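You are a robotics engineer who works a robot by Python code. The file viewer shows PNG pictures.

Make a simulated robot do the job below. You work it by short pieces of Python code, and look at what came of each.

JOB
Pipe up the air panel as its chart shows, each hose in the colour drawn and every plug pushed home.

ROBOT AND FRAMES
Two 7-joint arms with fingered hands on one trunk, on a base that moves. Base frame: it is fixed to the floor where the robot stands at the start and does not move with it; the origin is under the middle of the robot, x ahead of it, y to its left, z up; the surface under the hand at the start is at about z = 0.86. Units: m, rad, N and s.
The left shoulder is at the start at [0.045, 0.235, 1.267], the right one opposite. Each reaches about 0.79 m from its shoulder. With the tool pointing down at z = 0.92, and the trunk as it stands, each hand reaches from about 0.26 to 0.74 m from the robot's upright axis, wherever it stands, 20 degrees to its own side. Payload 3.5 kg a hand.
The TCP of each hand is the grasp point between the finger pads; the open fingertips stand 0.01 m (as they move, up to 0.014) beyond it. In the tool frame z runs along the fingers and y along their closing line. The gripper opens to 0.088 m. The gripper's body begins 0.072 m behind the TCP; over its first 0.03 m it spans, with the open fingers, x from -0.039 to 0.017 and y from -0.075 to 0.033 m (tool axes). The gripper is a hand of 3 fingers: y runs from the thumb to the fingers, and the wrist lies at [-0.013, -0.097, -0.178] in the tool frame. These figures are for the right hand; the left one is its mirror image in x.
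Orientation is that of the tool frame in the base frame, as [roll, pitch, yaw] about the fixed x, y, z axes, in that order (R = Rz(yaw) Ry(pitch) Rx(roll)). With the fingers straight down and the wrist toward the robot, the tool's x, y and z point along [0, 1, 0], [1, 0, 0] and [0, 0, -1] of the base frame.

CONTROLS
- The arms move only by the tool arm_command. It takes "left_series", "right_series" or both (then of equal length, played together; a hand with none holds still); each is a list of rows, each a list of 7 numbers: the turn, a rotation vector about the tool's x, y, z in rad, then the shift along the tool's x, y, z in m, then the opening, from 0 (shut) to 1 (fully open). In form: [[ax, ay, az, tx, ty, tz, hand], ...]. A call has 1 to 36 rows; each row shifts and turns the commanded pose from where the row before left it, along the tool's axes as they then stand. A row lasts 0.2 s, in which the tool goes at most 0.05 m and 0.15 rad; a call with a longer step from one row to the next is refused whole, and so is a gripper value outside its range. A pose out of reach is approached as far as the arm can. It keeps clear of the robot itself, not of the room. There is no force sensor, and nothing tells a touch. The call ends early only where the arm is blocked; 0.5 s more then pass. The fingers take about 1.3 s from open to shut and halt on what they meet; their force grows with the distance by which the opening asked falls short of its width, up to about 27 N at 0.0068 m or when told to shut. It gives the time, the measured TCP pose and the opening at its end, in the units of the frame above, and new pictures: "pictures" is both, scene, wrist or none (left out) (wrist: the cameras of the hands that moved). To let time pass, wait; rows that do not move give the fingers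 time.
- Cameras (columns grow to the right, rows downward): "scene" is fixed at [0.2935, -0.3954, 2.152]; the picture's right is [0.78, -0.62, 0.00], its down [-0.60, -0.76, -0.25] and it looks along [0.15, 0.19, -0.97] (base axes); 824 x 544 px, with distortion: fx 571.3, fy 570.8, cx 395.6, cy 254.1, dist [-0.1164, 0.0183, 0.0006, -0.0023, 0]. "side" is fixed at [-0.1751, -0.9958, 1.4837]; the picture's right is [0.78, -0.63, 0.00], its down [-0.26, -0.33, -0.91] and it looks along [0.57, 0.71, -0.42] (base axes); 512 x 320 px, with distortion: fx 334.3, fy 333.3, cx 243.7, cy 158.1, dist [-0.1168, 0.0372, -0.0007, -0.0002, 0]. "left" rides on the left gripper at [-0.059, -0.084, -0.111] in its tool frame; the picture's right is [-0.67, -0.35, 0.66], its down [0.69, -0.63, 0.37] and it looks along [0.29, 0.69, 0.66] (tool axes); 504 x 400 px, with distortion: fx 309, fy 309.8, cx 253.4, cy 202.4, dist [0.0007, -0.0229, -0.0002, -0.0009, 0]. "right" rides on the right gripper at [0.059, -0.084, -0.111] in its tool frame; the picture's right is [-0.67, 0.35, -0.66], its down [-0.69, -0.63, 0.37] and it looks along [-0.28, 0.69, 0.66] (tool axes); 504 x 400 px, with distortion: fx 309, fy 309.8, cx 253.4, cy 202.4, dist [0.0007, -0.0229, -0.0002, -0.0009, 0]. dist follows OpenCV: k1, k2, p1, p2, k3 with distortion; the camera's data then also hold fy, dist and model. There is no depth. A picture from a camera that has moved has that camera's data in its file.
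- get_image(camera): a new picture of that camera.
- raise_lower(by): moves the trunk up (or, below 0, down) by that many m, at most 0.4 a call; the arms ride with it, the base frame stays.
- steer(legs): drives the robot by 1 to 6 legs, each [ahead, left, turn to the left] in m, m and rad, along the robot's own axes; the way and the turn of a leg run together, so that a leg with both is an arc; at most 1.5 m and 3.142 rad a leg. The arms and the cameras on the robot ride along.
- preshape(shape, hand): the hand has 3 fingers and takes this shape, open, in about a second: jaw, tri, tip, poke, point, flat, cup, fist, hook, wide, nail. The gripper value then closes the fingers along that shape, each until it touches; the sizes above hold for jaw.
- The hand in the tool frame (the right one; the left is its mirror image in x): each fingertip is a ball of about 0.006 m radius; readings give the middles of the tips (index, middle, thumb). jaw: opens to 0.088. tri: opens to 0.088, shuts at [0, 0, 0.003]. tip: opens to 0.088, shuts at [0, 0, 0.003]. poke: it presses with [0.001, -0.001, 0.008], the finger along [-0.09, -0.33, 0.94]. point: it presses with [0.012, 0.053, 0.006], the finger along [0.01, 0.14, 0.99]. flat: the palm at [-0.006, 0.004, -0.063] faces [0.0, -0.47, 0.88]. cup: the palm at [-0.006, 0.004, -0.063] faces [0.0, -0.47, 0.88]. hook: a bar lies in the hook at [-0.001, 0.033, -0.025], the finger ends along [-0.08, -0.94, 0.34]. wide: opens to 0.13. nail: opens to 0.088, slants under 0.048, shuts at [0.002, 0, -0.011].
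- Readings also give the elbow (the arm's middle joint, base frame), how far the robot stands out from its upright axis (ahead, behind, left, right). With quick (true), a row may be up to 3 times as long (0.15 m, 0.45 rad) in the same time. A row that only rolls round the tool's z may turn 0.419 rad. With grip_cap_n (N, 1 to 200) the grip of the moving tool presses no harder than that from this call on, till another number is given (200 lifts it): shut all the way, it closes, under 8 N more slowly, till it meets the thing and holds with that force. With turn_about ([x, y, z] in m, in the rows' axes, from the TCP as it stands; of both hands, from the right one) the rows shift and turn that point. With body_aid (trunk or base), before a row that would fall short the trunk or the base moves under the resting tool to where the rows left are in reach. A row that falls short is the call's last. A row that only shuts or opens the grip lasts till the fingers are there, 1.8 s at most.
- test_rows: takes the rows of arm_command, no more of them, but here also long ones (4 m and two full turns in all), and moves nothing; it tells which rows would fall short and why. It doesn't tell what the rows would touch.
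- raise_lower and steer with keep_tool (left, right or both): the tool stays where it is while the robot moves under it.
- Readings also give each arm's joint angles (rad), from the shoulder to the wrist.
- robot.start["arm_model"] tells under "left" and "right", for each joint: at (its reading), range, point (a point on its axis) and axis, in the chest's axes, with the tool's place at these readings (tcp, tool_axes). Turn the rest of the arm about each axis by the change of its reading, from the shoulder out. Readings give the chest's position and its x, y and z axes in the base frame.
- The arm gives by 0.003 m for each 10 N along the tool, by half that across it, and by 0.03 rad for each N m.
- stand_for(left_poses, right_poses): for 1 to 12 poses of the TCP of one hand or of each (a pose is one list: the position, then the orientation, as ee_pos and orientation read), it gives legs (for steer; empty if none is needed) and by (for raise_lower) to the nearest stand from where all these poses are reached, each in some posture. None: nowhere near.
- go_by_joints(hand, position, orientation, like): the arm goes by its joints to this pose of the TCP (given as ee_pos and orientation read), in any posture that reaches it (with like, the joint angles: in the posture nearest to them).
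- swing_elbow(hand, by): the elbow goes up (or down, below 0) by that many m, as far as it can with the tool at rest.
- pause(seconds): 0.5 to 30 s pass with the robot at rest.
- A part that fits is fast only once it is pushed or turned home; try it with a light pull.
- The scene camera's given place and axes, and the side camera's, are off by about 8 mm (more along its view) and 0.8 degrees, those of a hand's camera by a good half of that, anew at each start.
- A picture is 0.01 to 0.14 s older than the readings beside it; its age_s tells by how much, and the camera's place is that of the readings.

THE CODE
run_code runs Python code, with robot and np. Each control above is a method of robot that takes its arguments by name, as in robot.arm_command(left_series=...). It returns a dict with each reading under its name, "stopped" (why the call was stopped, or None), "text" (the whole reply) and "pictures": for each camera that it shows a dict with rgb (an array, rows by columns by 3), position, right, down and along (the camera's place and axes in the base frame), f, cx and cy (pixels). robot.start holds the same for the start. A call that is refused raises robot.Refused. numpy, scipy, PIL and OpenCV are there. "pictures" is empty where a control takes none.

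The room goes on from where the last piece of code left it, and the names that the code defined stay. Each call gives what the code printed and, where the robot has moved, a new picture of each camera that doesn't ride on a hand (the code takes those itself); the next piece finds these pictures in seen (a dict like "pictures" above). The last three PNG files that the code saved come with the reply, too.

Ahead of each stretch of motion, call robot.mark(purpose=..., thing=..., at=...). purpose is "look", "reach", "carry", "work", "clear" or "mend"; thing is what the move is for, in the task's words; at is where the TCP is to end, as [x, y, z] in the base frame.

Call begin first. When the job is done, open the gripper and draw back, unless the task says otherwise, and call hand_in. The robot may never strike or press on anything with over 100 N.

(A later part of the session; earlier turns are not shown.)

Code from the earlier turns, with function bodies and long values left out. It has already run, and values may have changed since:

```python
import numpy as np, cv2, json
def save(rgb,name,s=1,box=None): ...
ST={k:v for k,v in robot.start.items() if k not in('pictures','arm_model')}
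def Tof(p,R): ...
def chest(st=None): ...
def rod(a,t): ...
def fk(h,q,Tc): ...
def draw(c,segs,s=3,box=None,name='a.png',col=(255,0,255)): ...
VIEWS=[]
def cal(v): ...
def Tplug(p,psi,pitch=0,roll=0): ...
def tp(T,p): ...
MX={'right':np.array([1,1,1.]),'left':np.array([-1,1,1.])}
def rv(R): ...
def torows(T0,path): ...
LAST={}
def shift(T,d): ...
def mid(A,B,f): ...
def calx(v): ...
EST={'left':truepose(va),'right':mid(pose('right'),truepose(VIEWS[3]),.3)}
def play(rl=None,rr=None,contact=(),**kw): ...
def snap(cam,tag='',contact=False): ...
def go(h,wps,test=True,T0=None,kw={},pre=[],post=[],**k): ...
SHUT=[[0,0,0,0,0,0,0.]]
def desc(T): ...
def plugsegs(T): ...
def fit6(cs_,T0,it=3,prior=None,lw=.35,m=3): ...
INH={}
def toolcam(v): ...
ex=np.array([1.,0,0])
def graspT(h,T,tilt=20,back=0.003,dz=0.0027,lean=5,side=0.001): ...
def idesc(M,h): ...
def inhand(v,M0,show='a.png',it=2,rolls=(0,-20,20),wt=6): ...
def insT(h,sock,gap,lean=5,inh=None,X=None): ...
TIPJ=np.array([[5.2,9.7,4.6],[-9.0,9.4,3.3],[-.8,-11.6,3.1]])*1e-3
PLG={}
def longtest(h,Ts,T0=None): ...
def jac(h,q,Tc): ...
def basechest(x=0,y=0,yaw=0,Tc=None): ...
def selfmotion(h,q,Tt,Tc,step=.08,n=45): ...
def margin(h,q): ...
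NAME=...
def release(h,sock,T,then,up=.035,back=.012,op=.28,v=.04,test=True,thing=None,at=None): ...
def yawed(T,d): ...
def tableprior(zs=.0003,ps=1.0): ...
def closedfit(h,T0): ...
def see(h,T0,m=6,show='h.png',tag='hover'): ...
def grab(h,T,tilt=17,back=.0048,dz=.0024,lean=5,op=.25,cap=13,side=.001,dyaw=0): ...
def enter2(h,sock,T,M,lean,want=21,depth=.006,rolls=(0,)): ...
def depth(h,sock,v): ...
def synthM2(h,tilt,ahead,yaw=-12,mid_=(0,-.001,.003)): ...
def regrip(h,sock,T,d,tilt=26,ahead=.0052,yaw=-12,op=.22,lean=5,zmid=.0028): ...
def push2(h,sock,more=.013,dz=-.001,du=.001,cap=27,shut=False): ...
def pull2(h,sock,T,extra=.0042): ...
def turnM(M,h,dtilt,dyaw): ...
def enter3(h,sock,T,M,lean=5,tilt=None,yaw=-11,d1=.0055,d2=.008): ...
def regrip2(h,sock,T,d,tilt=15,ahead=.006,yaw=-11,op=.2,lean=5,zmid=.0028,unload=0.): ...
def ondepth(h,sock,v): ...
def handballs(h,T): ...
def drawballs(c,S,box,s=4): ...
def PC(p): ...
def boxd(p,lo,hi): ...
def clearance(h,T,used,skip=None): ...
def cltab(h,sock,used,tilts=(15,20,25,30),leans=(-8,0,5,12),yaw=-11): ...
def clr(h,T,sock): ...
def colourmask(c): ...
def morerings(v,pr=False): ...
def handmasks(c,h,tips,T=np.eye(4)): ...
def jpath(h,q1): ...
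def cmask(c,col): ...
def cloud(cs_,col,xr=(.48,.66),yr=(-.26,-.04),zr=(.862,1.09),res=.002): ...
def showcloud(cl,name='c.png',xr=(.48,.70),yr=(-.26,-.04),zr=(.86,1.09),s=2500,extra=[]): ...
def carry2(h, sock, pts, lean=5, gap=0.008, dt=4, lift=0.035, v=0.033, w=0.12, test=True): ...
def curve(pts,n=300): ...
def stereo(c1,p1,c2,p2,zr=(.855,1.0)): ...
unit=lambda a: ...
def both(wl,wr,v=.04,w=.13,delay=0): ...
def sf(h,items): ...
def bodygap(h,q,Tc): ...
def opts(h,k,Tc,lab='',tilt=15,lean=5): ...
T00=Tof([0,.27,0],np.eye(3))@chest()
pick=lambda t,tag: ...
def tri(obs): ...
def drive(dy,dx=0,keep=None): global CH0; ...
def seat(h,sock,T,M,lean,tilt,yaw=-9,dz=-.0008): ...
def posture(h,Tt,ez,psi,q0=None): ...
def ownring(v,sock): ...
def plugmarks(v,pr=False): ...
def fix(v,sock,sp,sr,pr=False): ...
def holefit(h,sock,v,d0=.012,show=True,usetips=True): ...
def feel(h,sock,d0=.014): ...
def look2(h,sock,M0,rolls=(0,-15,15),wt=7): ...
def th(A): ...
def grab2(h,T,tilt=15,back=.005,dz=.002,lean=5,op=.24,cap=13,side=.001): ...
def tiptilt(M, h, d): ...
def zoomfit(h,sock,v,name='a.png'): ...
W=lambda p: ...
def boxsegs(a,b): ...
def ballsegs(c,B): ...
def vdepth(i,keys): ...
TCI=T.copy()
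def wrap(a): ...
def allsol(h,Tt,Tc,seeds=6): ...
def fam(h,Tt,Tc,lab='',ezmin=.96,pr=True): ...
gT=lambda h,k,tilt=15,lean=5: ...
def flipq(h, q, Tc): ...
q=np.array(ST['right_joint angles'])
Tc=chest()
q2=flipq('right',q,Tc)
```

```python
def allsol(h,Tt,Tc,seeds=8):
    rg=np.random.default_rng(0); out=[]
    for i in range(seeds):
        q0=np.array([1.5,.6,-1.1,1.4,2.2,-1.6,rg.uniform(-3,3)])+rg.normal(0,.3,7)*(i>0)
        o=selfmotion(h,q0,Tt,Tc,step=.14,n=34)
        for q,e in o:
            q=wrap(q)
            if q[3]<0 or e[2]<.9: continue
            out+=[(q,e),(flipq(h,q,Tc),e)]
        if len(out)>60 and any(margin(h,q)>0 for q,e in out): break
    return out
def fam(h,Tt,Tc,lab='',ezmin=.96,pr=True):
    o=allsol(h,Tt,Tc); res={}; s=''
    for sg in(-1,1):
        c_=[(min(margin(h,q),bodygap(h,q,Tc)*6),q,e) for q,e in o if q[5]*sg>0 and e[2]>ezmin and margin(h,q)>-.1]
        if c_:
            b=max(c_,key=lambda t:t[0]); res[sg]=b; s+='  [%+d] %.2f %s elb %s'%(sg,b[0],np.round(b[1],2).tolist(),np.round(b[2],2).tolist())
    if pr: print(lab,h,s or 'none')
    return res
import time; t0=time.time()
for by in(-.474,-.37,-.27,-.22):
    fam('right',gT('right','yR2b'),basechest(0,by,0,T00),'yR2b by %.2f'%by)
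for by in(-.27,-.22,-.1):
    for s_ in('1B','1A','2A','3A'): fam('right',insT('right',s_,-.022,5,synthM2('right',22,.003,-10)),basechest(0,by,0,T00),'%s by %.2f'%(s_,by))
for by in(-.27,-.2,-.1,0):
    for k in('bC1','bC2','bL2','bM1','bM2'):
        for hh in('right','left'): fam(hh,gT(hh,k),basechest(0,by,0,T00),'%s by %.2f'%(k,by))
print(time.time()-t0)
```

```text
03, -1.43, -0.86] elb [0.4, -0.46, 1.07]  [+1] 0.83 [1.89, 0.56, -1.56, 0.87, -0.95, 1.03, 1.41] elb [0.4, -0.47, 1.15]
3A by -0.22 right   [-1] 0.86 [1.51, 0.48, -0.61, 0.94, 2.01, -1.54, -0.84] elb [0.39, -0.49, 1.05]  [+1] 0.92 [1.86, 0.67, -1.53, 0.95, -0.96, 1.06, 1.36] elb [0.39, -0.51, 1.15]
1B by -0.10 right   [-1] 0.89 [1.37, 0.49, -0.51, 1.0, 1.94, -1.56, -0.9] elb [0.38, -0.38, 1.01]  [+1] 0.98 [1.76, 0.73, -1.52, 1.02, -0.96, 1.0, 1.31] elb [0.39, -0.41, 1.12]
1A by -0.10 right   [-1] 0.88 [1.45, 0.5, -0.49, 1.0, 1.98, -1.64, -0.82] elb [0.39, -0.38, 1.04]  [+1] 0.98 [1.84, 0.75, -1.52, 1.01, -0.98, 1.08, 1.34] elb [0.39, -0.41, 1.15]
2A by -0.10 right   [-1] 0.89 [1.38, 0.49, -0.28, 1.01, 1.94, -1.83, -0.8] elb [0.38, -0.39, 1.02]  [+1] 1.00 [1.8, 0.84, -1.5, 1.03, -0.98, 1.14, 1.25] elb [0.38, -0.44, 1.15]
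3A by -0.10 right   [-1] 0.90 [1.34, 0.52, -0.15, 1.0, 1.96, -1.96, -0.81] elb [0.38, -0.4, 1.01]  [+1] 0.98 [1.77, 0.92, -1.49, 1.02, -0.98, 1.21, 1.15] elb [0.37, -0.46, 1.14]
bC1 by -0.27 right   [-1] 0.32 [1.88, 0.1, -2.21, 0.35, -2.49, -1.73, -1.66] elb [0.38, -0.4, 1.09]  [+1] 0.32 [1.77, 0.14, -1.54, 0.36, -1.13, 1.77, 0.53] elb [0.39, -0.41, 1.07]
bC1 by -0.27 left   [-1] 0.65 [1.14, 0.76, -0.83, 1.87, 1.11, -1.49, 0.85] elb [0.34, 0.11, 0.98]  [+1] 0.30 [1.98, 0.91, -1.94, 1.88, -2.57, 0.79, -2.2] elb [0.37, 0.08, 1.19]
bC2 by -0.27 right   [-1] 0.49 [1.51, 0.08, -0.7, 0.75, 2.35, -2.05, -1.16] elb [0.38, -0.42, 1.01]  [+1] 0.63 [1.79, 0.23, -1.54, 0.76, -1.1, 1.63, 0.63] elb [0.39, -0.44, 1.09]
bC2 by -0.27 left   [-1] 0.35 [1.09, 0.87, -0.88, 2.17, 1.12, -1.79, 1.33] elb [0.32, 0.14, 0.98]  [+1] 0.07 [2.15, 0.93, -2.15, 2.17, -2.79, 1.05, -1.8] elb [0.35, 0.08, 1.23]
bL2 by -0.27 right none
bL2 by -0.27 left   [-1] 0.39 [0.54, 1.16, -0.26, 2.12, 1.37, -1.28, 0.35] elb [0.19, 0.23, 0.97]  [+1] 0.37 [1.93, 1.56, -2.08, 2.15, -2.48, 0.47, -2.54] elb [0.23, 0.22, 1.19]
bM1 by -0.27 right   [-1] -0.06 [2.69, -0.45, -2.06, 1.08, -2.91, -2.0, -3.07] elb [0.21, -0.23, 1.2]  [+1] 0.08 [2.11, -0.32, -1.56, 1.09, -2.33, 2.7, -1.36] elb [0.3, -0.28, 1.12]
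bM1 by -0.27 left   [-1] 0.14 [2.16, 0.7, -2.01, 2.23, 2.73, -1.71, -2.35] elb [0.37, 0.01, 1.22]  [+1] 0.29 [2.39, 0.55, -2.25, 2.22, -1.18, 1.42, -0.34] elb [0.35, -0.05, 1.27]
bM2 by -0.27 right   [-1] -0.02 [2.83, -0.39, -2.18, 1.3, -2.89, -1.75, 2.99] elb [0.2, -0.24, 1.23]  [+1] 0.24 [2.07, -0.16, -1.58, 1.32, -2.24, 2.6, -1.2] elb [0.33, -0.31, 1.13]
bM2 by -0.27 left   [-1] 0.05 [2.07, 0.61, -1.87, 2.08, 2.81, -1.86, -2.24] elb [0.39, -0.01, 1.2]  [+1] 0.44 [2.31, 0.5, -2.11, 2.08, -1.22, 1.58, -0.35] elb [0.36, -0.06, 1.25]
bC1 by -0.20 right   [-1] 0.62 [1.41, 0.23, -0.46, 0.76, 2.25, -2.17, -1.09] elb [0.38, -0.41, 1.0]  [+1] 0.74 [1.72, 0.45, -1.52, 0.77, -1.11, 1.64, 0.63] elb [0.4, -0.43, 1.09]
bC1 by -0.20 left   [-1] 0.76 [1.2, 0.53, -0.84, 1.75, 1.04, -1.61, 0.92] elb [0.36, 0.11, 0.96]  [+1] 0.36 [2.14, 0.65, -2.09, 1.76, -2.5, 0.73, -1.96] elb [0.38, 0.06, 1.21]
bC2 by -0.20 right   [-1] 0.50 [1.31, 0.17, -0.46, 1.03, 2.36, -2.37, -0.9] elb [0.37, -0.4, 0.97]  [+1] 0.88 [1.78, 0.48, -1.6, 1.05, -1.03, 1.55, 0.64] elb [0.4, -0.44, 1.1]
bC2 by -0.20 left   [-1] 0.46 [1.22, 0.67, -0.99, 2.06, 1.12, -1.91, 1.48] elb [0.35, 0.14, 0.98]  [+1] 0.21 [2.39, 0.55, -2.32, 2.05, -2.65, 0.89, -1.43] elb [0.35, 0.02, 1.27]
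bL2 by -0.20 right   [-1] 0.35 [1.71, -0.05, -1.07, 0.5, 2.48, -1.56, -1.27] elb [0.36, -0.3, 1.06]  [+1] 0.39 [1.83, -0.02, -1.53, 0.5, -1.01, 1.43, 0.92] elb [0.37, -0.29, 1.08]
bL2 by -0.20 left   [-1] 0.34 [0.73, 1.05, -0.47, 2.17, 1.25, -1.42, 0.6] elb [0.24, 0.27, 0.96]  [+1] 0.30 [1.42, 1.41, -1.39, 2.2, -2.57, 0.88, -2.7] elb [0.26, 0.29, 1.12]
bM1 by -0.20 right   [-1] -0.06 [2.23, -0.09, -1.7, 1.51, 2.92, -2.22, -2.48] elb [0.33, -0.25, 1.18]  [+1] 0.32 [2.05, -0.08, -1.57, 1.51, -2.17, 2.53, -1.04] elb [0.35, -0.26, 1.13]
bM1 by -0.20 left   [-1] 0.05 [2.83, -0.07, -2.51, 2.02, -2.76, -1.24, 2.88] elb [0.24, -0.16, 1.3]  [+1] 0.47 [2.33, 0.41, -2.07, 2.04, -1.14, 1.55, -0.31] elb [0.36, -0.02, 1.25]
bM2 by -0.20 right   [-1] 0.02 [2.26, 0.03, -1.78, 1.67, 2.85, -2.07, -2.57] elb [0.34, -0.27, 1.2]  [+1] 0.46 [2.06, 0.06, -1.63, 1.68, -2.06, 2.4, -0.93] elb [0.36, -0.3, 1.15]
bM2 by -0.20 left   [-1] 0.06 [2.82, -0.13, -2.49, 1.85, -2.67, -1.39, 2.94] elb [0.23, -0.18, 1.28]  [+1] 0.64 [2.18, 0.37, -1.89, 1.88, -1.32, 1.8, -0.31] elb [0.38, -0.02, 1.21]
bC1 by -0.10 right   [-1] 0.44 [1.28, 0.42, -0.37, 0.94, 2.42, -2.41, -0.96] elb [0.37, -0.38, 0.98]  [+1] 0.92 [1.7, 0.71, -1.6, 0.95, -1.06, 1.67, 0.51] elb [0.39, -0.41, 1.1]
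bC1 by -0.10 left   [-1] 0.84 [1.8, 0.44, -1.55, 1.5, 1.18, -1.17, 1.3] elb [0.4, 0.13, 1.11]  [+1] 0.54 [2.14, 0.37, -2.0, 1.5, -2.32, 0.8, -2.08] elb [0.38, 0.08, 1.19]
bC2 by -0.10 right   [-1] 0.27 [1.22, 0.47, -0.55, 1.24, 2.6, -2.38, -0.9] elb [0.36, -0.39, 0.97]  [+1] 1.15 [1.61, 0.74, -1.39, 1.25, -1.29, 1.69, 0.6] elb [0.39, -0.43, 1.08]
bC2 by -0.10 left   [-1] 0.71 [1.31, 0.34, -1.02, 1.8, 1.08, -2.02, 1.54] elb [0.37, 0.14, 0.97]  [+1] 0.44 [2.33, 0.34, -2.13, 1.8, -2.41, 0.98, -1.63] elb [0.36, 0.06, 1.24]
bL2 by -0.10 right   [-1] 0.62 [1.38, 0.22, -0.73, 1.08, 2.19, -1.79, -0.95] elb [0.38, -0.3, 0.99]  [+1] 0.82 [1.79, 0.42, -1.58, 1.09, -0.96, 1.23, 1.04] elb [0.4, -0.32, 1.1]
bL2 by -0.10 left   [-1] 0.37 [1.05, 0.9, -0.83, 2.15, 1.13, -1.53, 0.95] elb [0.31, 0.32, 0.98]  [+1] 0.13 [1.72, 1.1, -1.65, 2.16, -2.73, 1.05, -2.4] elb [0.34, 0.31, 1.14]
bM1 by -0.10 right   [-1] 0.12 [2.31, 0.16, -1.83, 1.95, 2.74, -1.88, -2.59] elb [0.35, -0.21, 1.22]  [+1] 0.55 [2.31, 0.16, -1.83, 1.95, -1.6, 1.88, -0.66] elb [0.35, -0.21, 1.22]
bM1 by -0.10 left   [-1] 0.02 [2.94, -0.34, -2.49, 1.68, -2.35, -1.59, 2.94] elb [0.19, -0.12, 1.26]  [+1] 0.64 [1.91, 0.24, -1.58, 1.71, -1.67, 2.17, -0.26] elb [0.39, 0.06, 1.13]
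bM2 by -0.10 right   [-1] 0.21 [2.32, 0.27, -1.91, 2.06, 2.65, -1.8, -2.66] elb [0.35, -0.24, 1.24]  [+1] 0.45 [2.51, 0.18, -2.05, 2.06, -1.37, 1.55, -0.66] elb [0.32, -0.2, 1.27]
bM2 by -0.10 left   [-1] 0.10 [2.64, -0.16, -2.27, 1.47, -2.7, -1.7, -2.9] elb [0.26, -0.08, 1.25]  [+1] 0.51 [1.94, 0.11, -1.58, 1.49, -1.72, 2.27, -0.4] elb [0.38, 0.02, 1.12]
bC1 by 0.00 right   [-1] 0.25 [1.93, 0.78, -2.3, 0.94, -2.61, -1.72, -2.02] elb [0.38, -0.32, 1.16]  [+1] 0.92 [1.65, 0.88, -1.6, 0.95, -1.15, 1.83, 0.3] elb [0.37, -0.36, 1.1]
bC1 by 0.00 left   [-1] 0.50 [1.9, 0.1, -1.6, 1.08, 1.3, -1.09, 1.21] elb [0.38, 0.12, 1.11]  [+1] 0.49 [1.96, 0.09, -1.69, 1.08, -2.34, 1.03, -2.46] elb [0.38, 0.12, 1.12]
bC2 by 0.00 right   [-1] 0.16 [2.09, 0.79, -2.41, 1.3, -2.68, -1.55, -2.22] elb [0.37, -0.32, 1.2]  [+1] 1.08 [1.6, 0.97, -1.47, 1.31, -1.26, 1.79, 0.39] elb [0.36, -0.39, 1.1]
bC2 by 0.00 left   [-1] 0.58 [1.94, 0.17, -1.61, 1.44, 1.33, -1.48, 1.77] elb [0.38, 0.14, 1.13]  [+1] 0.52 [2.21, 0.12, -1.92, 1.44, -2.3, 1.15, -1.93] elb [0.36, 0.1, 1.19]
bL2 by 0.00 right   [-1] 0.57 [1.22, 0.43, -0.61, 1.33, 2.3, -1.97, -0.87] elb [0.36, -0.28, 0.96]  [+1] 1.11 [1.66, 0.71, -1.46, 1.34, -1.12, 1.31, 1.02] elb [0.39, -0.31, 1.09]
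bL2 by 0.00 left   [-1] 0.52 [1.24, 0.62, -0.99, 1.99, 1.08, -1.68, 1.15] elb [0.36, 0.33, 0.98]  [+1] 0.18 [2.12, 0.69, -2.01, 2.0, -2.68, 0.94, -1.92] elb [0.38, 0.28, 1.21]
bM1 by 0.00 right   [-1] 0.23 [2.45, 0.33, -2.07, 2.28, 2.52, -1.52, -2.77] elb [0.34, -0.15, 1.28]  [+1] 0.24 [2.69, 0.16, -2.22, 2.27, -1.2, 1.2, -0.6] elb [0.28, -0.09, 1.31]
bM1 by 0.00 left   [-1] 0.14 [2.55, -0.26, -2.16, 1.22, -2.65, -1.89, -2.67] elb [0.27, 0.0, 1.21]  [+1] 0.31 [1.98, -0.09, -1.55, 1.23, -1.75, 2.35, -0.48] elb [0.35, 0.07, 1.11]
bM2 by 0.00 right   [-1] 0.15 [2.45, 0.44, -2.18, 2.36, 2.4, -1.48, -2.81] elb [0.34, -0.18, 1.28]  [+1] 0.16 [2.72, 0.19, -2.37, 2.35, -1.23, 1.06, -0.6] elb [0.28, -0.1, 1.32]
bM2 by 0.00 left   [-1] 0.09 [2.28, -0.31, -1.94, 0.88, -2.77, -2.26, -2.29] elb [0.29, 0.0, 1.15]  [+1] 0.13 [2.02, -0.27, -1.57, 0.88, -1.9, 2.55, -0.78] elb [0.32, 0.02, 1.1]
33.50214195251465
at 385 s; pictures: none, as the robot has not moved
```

```python
for by in(-.474,-.37,-.3,-.25,-.2):
    fam('right',gT('right','yR2b'),basechest(0,by,0,T00),'yR2b by %.2f'%by)
for by in(-.3,-.25,-.2):
    for s_ in('1B','CO'): fam('right',insT('right',s_,-.022,5,synthM2('right',22,.003,-10)),basechest(0,by,0,T00),'%s by %.2f'%(s_,by))
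for by in(-.25,-.2,-.1):
    for s_ in('CO','FI'): fam('left',insT('left',s_,-.022,5,synthM2('left',18,.003,-10)),basechest(0,by,0,T00),'%s by %.2f'%(s_,by))
for by in(-.1,0,.1): fam('right',insT('right','FI',-.022,5,synthM2('right',18,.003,-10)),basechest(0,by,0,T00),'FI by %.2f'%by)
```

```text
yR2b by -0.47 right   [-1] 0.16 [2.21, 0.34, -2.39, 1.26, -2.7, -1.84, -2.49] elb [0.38, -0.65, 1.21]  [+1] 0.77 [1.9, 0.54, -1.79, 1.27, -1.36, 2.07, -0.26] elb [0.4, -0.72, 1.14]
yR2b by -0.37 right   [-1] 0.03 [2.25, 0.55, -2.53, 1.45, -2.84, -1.76, -2.68] elb [0.37, -0.61, 1.23]  [+1] 0.74 [1.87, 0.82, -1.83, 1.46, -1.47, 2.1, -0.37] elb [0.38, -0.7, 1.15]
yR2b by -0.30 right   [-1] -0.06 [2.26, 0.67, -2.63, 1.5, -2.92, -1.75, -2.79] elb [0.37, -0.57, 1.24]  [+1] 0.70 [1.84, 0.98, -1.85, 1.52, -1.58, 2.16, -0.51] elb [0.36, -0.68, 1.16]
yR2b by -0.25 right   [-1] -0.07 [1.39, 1.07, -1.19, 1.52, -2.93, -2.94, -1.43] elb [0.33, -0.68, 1.07]  [+1] 0.65 [1.85, 1.08, -1.92, 1.52, -1.64, 2.19, -0.64] elb [0.34, -0.65, 1.16]
yR2b by -0.20 right   [-1] -0.06 [2.19, 0.1, 2.62, 1.47, -2.06, -1.82, 2.59] elb [0.38, -0.34, 1.19]  [+1] 0.61 [1.83, 1.17, -1.93, 1.49, -1.74, 2.25, -0.78] elb [0.33, -0.62, 1.16]
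1B by -0.30 right none
CO by -0.30 right   [-1] 0.84 [1.57, 0.47, -0.26, 0.88, 1.98, -1.93, -0.71] elb [0.4, -0.57, 1.08]  [+1] 0.86 [1.95, 0.79, -1.52, 0.89, -0.99, 1.3, 1.26] elb [0.38, -0.61, 1.18]
1B by -0.25 right   [-1] 0.55 [1.74, 0.25, -1.15, 0.59, 2.31, -1.13, -1.09] elb [0.39, -0.42, 1.09]  [+1] 0.55 [1.86, 0.28, -1.6, 0.59, -0.89, 1.0, 1.37] elb [0.39, -0.42, 1.11]
CO by -0.25 right   [-1] 0.80 [1.54, 0.56, -0.24, 0.89, 2.06, -2.0, -0.72] elb [0.39, -0.55, 1.07]  [+1] 0.87 [1.96, 0.88, -1.61, 0.9, -0.9, 1.34, 1.14] elb [0.37, -0.59, 1.19]
1B by -0.20 right   [-1] 0.77 [1.58, 0.36, -0.86, 0.81, 2.04, -1.27, -0.96] elb [0.4, -0.42, 1.05]  [+1] 0.78 [1.83, 0.47, -1.58, 0.81, -0.92, 0.95, 1.4] elb [0.4, -0.43, 1.12]
CO by -0.20 right   [-1] 0.72 [1.52, 0.64, -0.21, 0.85, 2.14, -2.08, -0.76] elb [0.39, -0.52, 1.08]  [+1] 0.83 [1.94, 0.95, -1.61, 0.87, -0.91, 1.44, 1.02] elb [0.36, -0.56, 1.19]
CO by -0.25 left none
FI by -0.25 left   [-1] 0.16 [1.76, 0.85, -0.6, 0.19, 2.54, -2.28, -1.1] elb [0.37, 0.1, 1.16]  [+1] 0.16 [1.76, 0.85, -0.6, 0.19, -2.26, 2.28, 0.39] elb [0.37, 0.1, 1.16]
CO by -0.20 left none
FI by -0.20 left   [-1] 0.56 [1.55, 0.8, -0.19, 0.65, 2.31, -2.3, -0.78] elb [0.37, 0.16, 1.1]  [+1] 0.62 [1.88, 1.04, -1.58, 0.66, -1.06, 1.78, 0.79] elb [0.35, 0.19, 1.18]
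CO by -0.10 left none
FI by -0.10 left   [-1] 0.67 [1.49, 0.65, -0.14, 0.9, 2.16, -2.19, -0.6] elb [0.38, 0.23, 1.07]  [+1] 0.89 [1.91, 1.0, -1.53, 0.92, -1.01, 1.48, 1.12] elb [0.35, 0.27, 1.18]
FI by -0.10 right none
FI by 0.00 right   [-1] 0.18 [1.97, 0.13, -0.61, 0.21, 2.07, -1.59, -0.94] elb [0.38, -0.13, 1.16]  [+1] 0.18 [1.97, 0.13, -0.61, 0.21, -2.01, 1.59, 1.26] elb [0.38, -0.13, 1.16]
FI by 0.10 right   [-1] 0.76 [1.69, 0.42, -0.5, 0.79, 2.07, -1.77, -0.68] elb [0.4, -0.14, 1.1]  [+1] 0.77 [2.01, 0.62, -1.56, 0.8, -0.96, 1.3, 1.36] elb [0.39, -0.16, 1.19]
at 385 s; pictures: none, as the robot has not moved
```

```python
h='left'
fam(h,gT(h,'bC2'),chest(),'bC2'); fam(h,insT(h,'CO',-.022,5,synthM2(h,17,.003,-10)),chest(),'CO')
ax=PLG['bC2'][:3,0]; Tg=gT(h,'bC2'); H=shift(Tg,-ax*.04+np.array([0,0,.045]))
def then(A):
    B1=mid(A,H,.25); B1[:3,3]=[.57,-.43,1.075]
    B2=mid(A,H,.8); B2[:3,3]=[.495,-.25,.99]
    return [(B1,.28),(B2,.28),(H,.28,.6)]
E_=EST[h].copy()
release(h,'CI',TCI,then,op=.28,up=.032,back=.018,test='show'); EST[h]=E_
```

```text
bC2 left   [-1] 0.37 [0.46, 1.15, -0.17, 2.14, 1.25, -1.41, 0.61] elb [0.18, 0.03, 0.97]  [+1] 0.33 [1.16, 1.63, -1.18, 2.18, -2.53, 0.85, -2.67] elb [0.2, 0.05, 1.13]
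CO left   [-1] 0.75 [1.63, 0.53, -0.38, 0.79, 2.09, -1.93, -0.67] elb [0.4, -0.19, 1.09]  [+1] 0.77 [1.97, 0.77, -1.56, 0.8, -0.98, 1.4, 1.26] elb [0.38, -0.16, 1.18]
16 every row is in reach
left fingertips at the last pose, as now bent (base frame): [[0.504, -0.2, 0.911], [0.507, -0.186, 0.915], [0.487, -0.184, 0.913]]
at 385 s; pictures: scene, side
```

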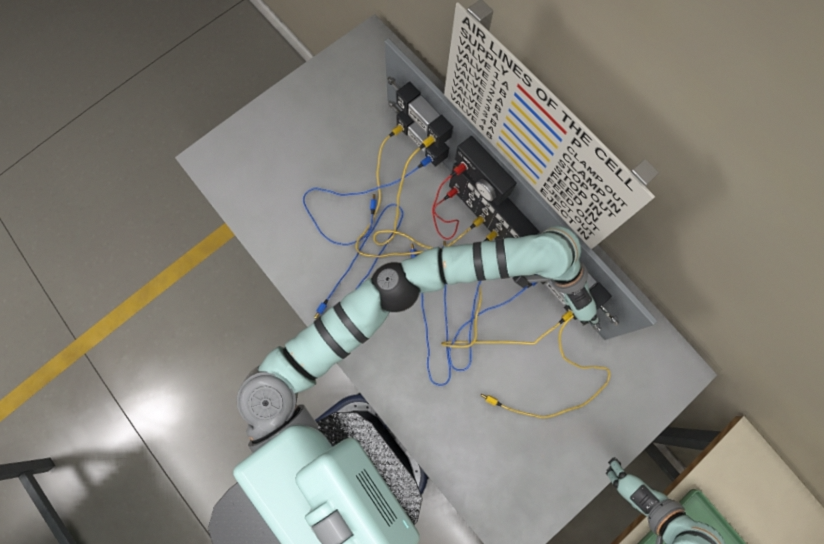

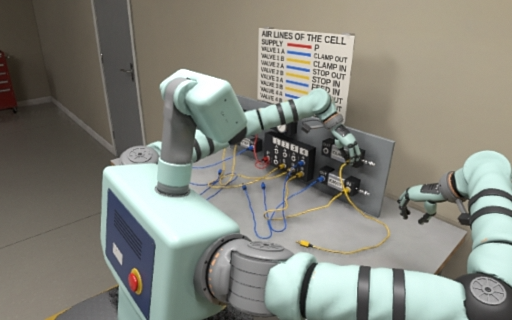

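```python
release(h,'CI',TCI,then,op=.28,up=.032,back=.018,thing='blue hose plug',at=Tg[:3,3]); LAST['thing']='blue hose plug'
v,Tp,e=see(h,PLG['bC2'])
```

```text
left at [ 0.4955 -0.1911  0.9149] err mm [ 1.12  0.25 -0.63] mrad [ 0.9  5.8 -6.6] open 0.0257 
  q [1.443, 1.67, -1.333, 2.304, 1.18, -0.981, 1.016] elbow [0.1965, 0.042, 1.1535] chest [0.0378, -0.47, 1.0916]
plug c [ 0.513  -0.1513  0.8685] yaw 62.6 pitch 0.2 roll 27.1 tip [ 0.5256 -0.1271  0.8686] e 1.96 moved 1.5 mm
at 391 s; pictures: scene, side, h.png
```

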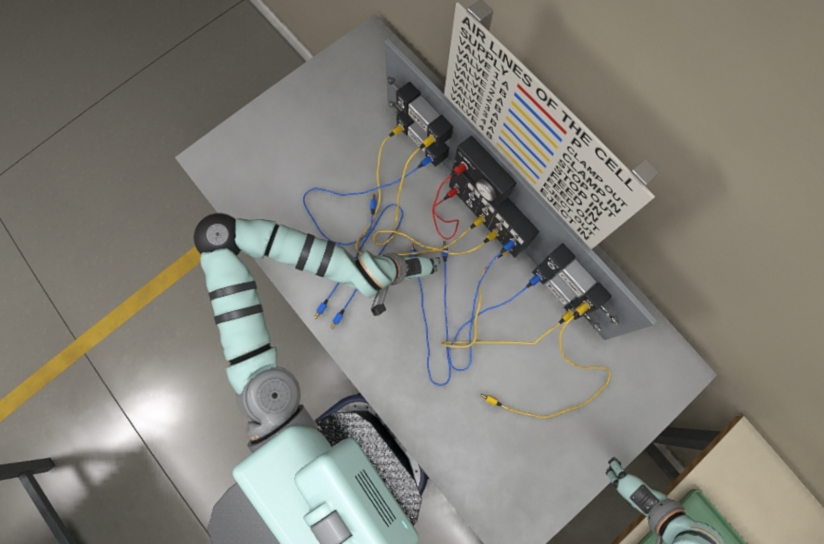

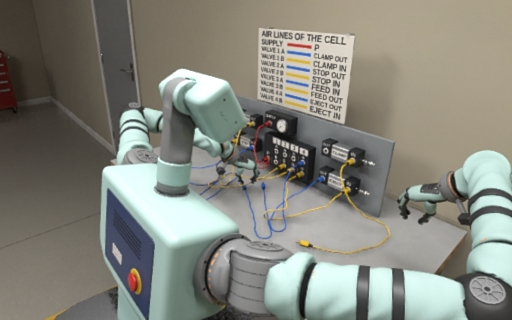

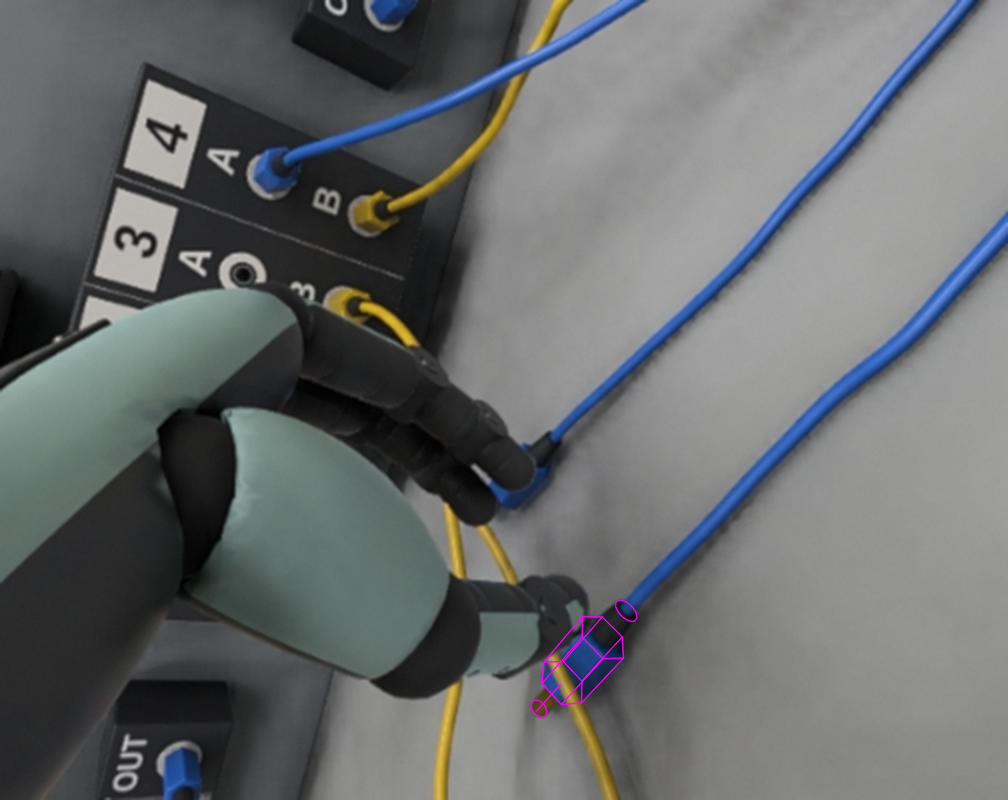

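```python
c=calx(v); c['occ'],_=handmasks(toolcam(v),h,v['tips'])
rgb=np.asarray(c['rgb'],float); yel=(rgb[...,0]-rgb[...,2]>45)&(rgb[...,1]-rgb[...,2]>30)
c['occ']=c['occ']|(cv2.dilate(yel.astype(np.uint8),np.ones((3,3),np.uint8))>0)
res=[]
for ro in(0,20,40):
    T_,e,sd=fit6([c],Tp@Tof([0,0,0],rod(ex,np.radians(ro))),prior=tableprior(),m=5); res.append((e,T_)); print(desc(T_),e)
Tp2=min(res,key=lambda t:t[0])[1]
im1=draw(c,plugsegs(Tp2),8,(240,270,340,390),None); im0=draw(c,[],8,(240,270,340,390),None); save(np.hstack([im0,im1]),'a.png')
old=[x for x in VIEWS if x['cam']=='scene'][-2]; cs0=cal(old)
draw(cs0,[],10,(370,215,470,285),'s1.png')
```

```text
c [ 0.5129 -0.1514  0.8685] yaw 62.9 pitch 0.5 roll 27.1 tip [ 0.5254 -0.127   0.8688] 0.5857849703760083
c [ 0.5129 -0.1514  0.8685] yaw 62.9 pitch 0.5 roll 27.1 tip [ 0.5254 -0.127   0.8688] 0.5857694390413682
c [ 0.5129 -0.1514  0.8685] yaw 62.9 pitch 0.5 roll 27.0 tip [ 0.5254 -0.1271  0.8688] 0.5879323644157148
at 391 s; pictures: a.png, s1.png
```

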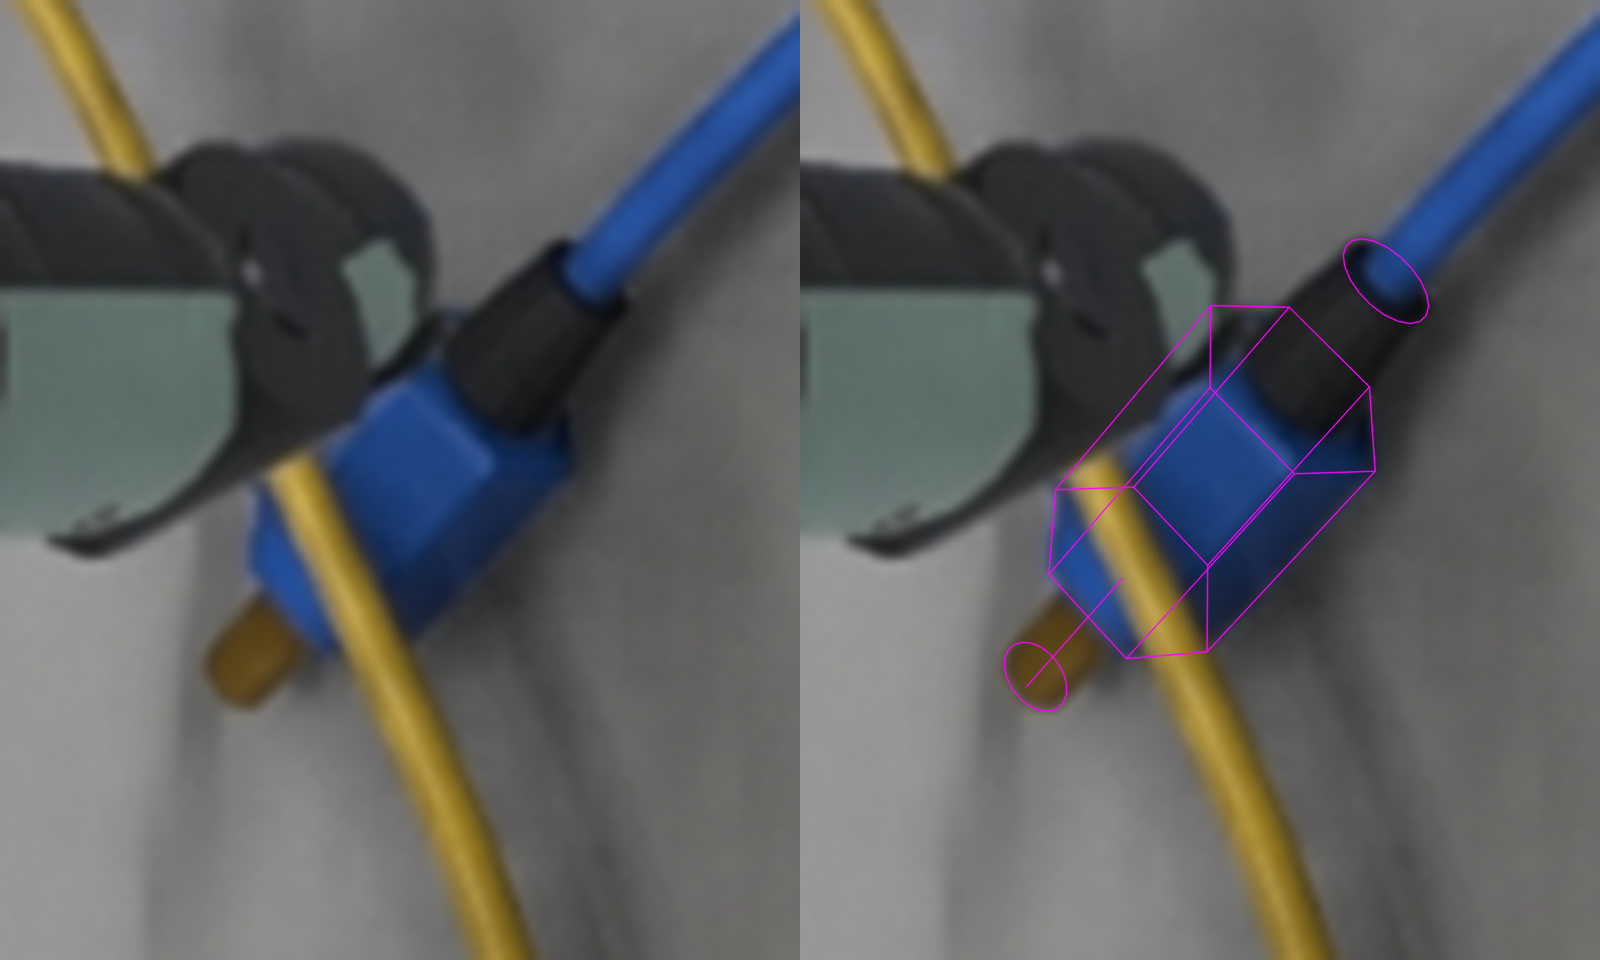

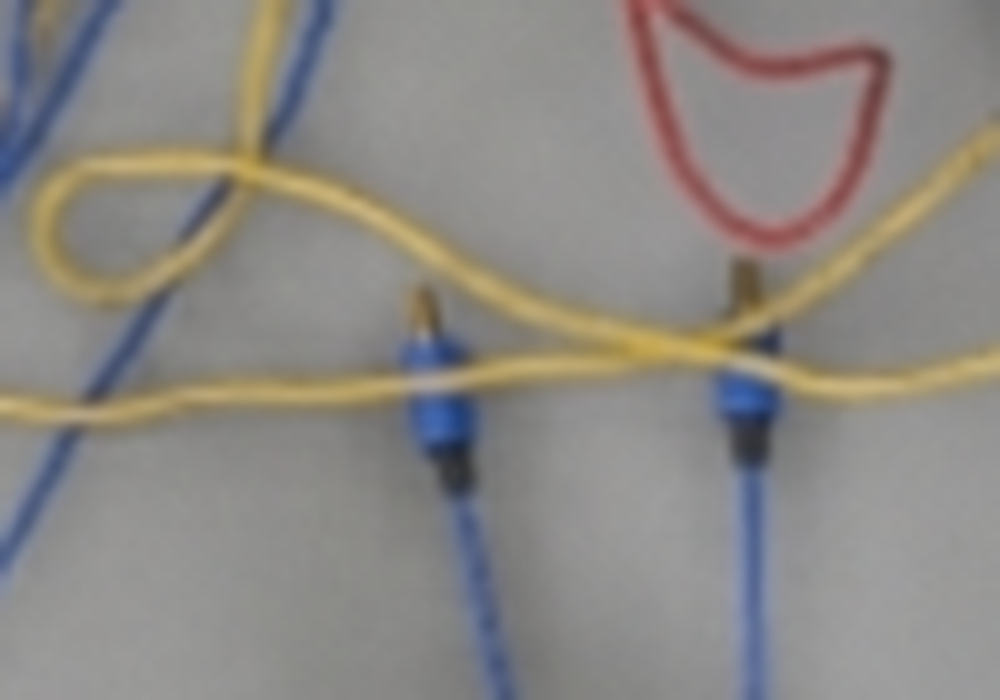

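```python
p1=[(240+x/8-.5,270+y/8-.5) for x,y in[(45,5),(125,165),(295,480),(385,665),(450,820),(502,950)]]
p2=[(370+x/10-.5,215+y/10-.5) for x,y in[(0,405),(90,412),(200,398),(320,390),(430,380),(520,365),(640,350),(740,325),(830,270),(990,140)]]
X=stereo(c,p1,cs0,p2); Ti_=np.linalg.inv(Tplug(Tp2[:3,3],np.arctan2(Tp2[1,0],Tp2[0,0]),0,0))
for x in X: print(np.round(x,4),'plug frame mm',np.round(tp(Ti_,x[:3])*1e3,1))
Tg=graspT(h,Tp2,15,.0055,.002,5,.001)
for p,r in handballs(h,Tg)[:16]: print(np.round(tp(Ti_,p)*1e3,1),round(r*1e3,1))
```

```text
[ 0.5494 -0.1723  0.888   0.1398] plug frame mm [ -2.  -42.   19.5]
[ 0.5376 -0.1639  0.884   0.0948] plug frame mm [  0.1 -27.6  15.5]
[ 0.516  -0.1496  0.8765  0.1204] plug frame mm [ 3.  -1.9  8. ]
[ 0.5046 -0.1421  0.8735  0.0249] plug frame mm [ 4.4 11.6  5. ]
[ 0.4959 -0.1363  0.872   0.1696] plug frame mm [ 5.7 22.   3.5]
[ 0.49   -0.131   0.87    0.1518] plug frame mm [ 7.7 29.7  1.5]
[ -9.3 -11.4  -2.3] 6.0
[-12.7 -13.7   8.3] 7.0
[-16.  -16.   18.8] 8.0
[-19.4 -18.3  29.3] 9.0
[-22.8 -20.6  39.8] 10.0
[-26.2 -22.9  50.3] 11.0
[  4.  -10.    2.2] 6.0
[  1.8 -12.5  12.9] 7.0
[ -0.4 -15.   23.5] 8.0
[ -2.5 -17.5  34.2] 9.0
[ -4.7 -19.9  44.8] 10.0
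[ -6.8 -22.4  55.5] 11.0
[-4.7 10.7 -1.9] 6.0
[-7.2 16.7  8.8] 7.5
[-9.7 22.6 19.6] 9.0
[-9.7 22.6 19.6] 9.0
at 391 s; pictures: none, as the robot has not moved
```

```python
ax=unit(Tp2[:3,0]*[1,1,0]); Z=np.array([0,0,1.])
robot.mark(purpose='reach',thing='blue hose plug',at=list(Tg[:3,3]))
r=go(h,[(shift(Tg,-ax*.021+Z*.016),.28),(shift(Tg,-ax*.014+Z*.0012),.28,.5),(Tg,.28,.4)],v=.016,blend=.4)
v=snap(h,'open'); save(cv2.resize(v['rgb'][180:380,150:400],None,fx=4,fy=4,interpolation=cv2.INTER_CUBIC),'w.png')
c=calx(v); c['occ'],_=handmasks(toolcam(v),h,v['tips']); rgb=np.asarray(c['rgb'],float); yel=(rgb[...,0]-rgb[...,2]>45)&(rgb[...,1]-rgb[...,2]>30)
c['occ']=c['occ']|(cv2.dilate(yel.astype(np.uint8),np.ones((3,3),np.uint8))>0)
T_,e,sd=fit6([c],Tp2,prior=tableprior(),m=5); print(desc(T_),e,idesc(np.linalg.inv(EST[h])@T_,h))
```

```text
left at [ 0.5114 -0.1561  0.8717] err mm [0.08 0.63 1.17] mrad [-0.9  2.3 -1.8] open 0.0247 
  q [1.316, 1.662, -1.363, 2.19, 1.019, -0.808, 0.963] elbow [0.195, 0.0481, 1.1431] chest [0.0364, -0.471, 1.0917]
c [ 0.5123 -0.152   0.8685] yaw 62.8 pitch 0.1 roll 27.5 tip [ 0.5247 -0.1277  0.8685] 0.741189275517445 c(mm) [ 4.1 -1.4  3.9] tilt 14.8 yaw -0.0 tip(mm) [30.5 -1.4 10.9]
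at 393 s; pictures: scene, side, w.png
```

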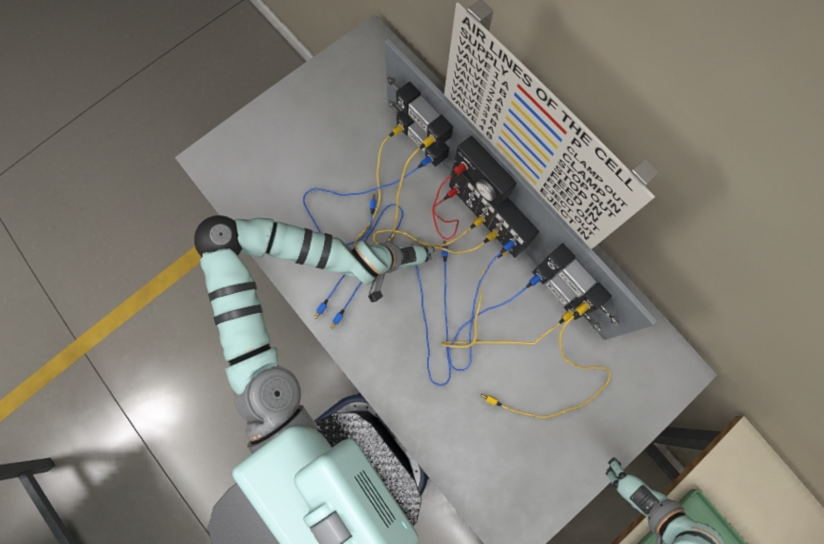

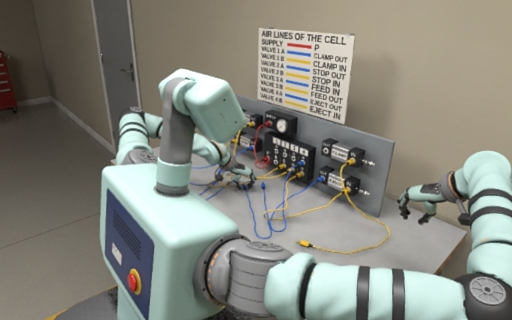

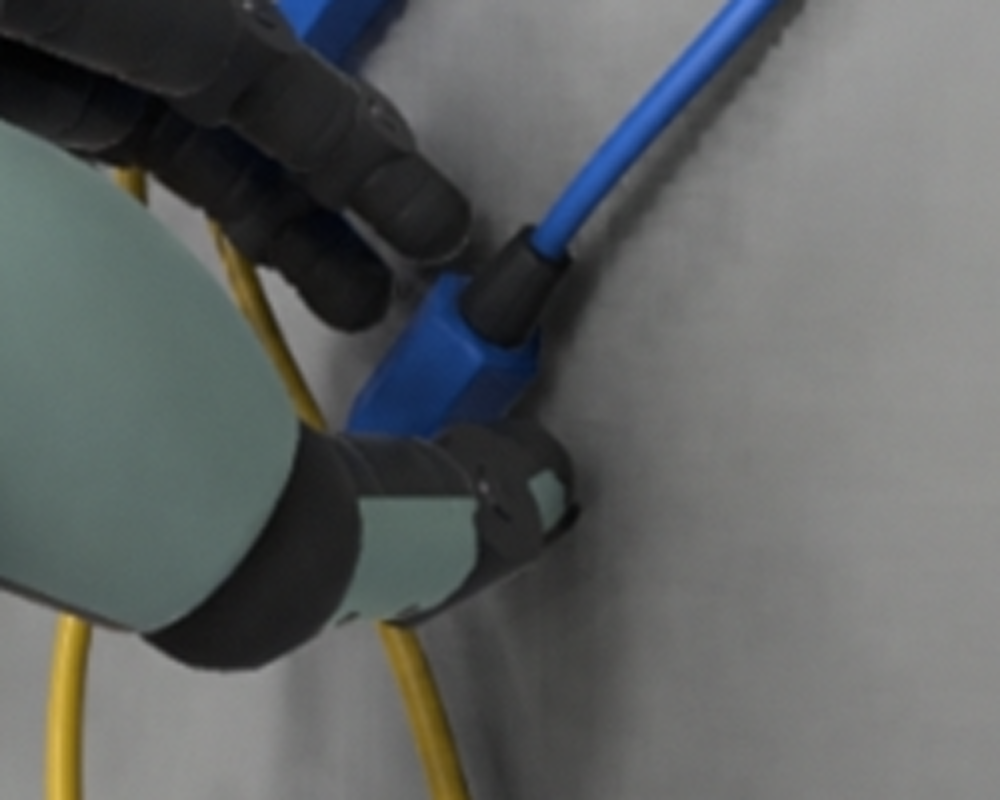

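```python
Tg2=shift(EST[h],-ax*.001-Z*.0004); rows=torows(EST[h],[(Tg2,.2)])
play(rl=rows+SHUT,contact=(h,),grip_cap_n=13)
v1,M=closedfit(h,T_)
```

```text
closed c(mm) [4.8 2.2 3.8] tilt 15.1 yaw 4.7 tip(mm) [31.1  4.4 10.9] e 0.68 tips [[-8.8, -8.5, -2.6], [4.5, -6.7, 2.2], [-5.1, 13.3, -1.5]] c [ 0.5155 -0.1537  0.8685] yaw 58.1 pitch 0.2 roll 32.9 
[[-0.0057, 0.0115, 0.0029], [0.0089, 0.0139, 0.0036], [0.0016, -0.0108, 0.0008]]
at 394 s; pictures: scene, side, a.png
```

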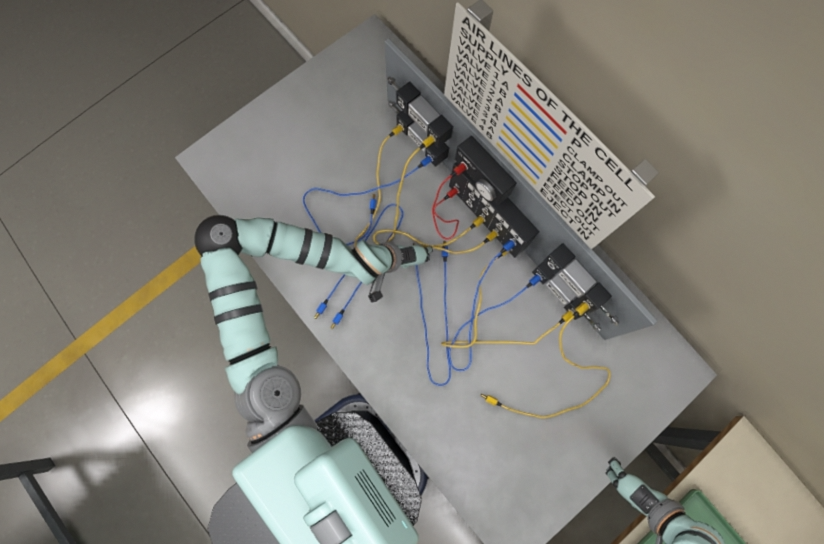

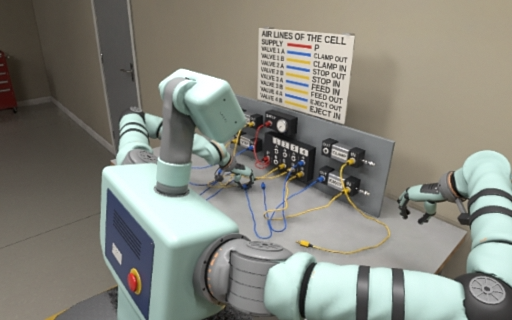

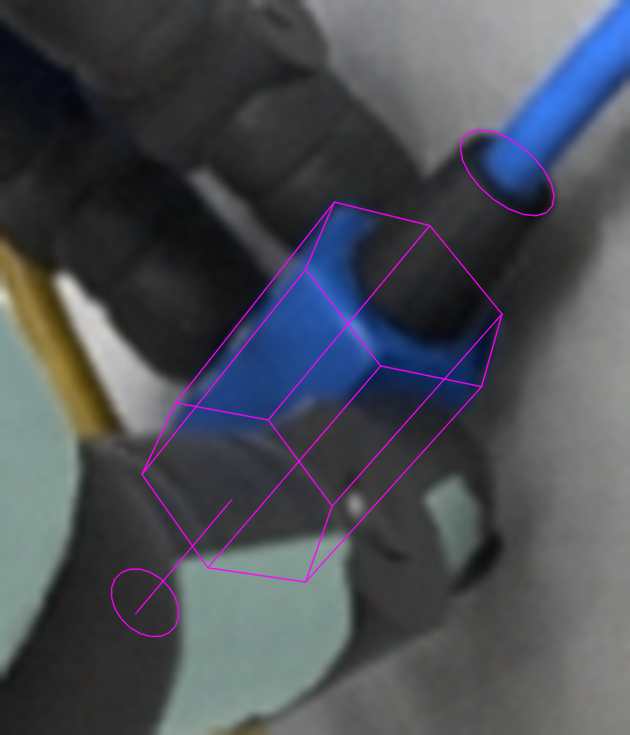

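```python
print(ST['left_opening'],ST['left_fingertips'],ST['left_ee_pos'],EST[h][:3,3],v1['Tcam'][:3,3],v1['Tread'][:3,3])
Mh,e,sd=inhand(dict(v1,tips=.5*(v1['tips']+v1['tipsread'])),M,'a.png',rolls=(0,-15,15),wt=7); print(idesc(Mh,h),e)
print(SHUT,TIPJ)
```

```text
0.016 [[-0.0057, 0.0115, 0.0029], [0.0089, 0.0139, 0.0036], [0.0016, -0.0108, 0.0008]] [0.5111, -0.1574, 0.8702] [ 0.5108 -0.1576  0.8708] [ 0.5116 -0.1569  0.8704] [ 0.5111 -0.1574  0.8702]
c(mm) [ 3.9 -0.1  1.1] tilt 13.7 yaw 3.2 tip(mm) [30.4  1.5  7.5] 0.6767011718791737
[[0, 0, 0, 0, 0, 0, 0.0]] [[ 0.0052  0.0097  0.0046]
 [-0.009   0.0094  0.0033]
 [-0.0008 -0.0116  0.0031]]
at 394 s; pictures: a.png
```

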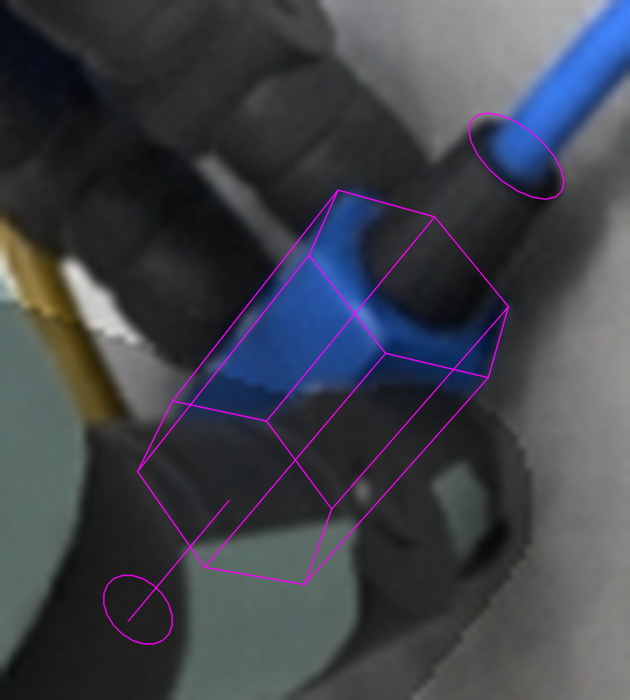

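```python
rows=torows(EST[h],[(shift(EST[h],Z*.0015),0)])
play(rl=rows+SHUT,contact=(h,),grip_cap_n=13); print(ST['left_opening'],ST['left_fingertips'],ST['left_ee_pos'])
v1=snap(h,'closed'); v1['tipsread']=v1['tips']; v1['tips']=TIPJ*MX[h]
Mh,e,sd=inhand(dict(v1,tips=.5*(v1['tips']+v1['tipsread'])),M,'a.png',rolls=(0,-15,15),wt=7); print(idesc(Mh,h),e)
```

```text
0.0106 [[-0.0054, 0.0121, 0.0044], [0.0097, 0.0136, 0.0032], [0.0003, -0.0104, 0.002]] [0.5116, -0.158, 0.8724]
c(mm) [5.  1.4 5.2] tilt 12.9 yaw 2.7 tip(mm) [31.7  2.7 11.3] 0.7930517400296265
at 395 s; pictures: scene, side, a.png
```

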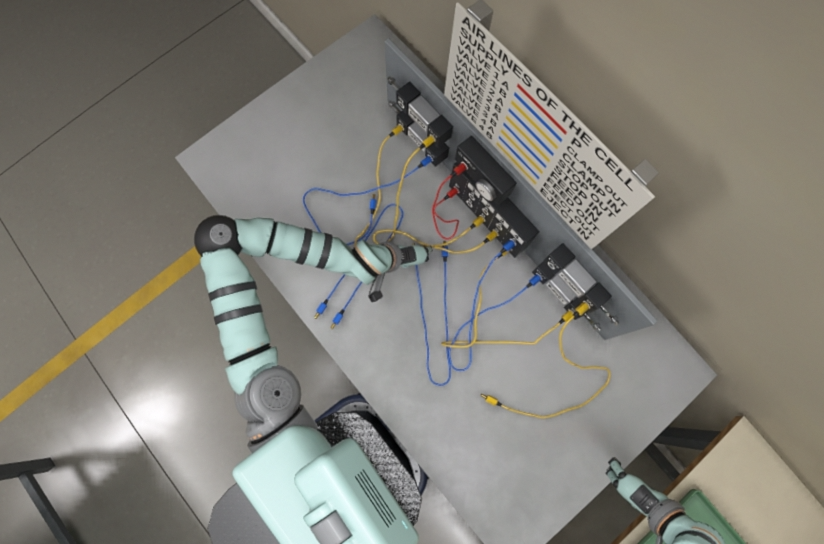

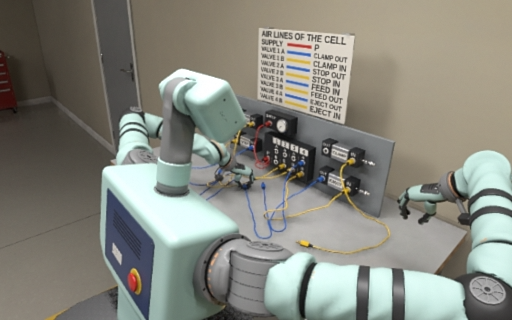

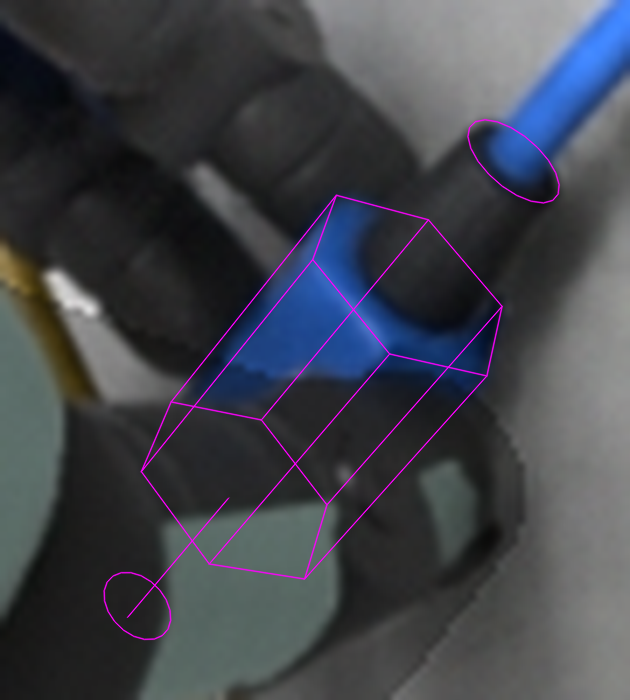

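```python
INH[h]=Mh; sock='CO'; A=EST[h].copy()
robot.mark(purpose='carry',thing='blue hose plug to '+NAME[sock],at=list(insT(h,sock,.008)[:3,3]))
r=go(h,[(shift(A,-ax*.012+Z*.002),0,.6),(shift(A,-ax*.034+Z*.006),0,.8),(shift(A,-ax*.048+Z*.035),0)],v=.018,blend=.5)
print(ST['left_opening'],ST['left_fingertips'])
v1=snap(h,'lifted'); v1['tipsread']=v1['tips']; v1['tips']=TIPJ*MX[h]
Mh,e,sd=inhand(dict(v1,tips=.5*(v1['tips']+v1['tipsread'])),Mh,'a.png',rolls=(0,-15,15),wt=7); print(idesc(Mh,h),e); save(v1['rgb'],'w.png')
```

```text
left at [ 0.4904 -0.1998  0.9054] err mm [ 1.31  0.57 -2.07] mrad [-2.8 -0.1 -2.4] open 0.0105 
  q [1.438, 1.649, -1.361, 2.337, 1.105, -1.011, 1.117] elbow [0.204, 0.0411, 1.1561] chest [0.0366, -0.4709, 1.0921]
0.0105 [[-0.0061, 0.0106, 0.0034], [0.0099, 0.0126, 0.004], [0.0003, -0.0104, 0.002]]
c(mm) [ 4.3 -0.4  4. ] tilt 11.2 yaw 3.8 tip(mm) [31.1  1.4  9.3] 0.670920026922974
at 396 s; pictures: scene, side, a.png, w.png
```

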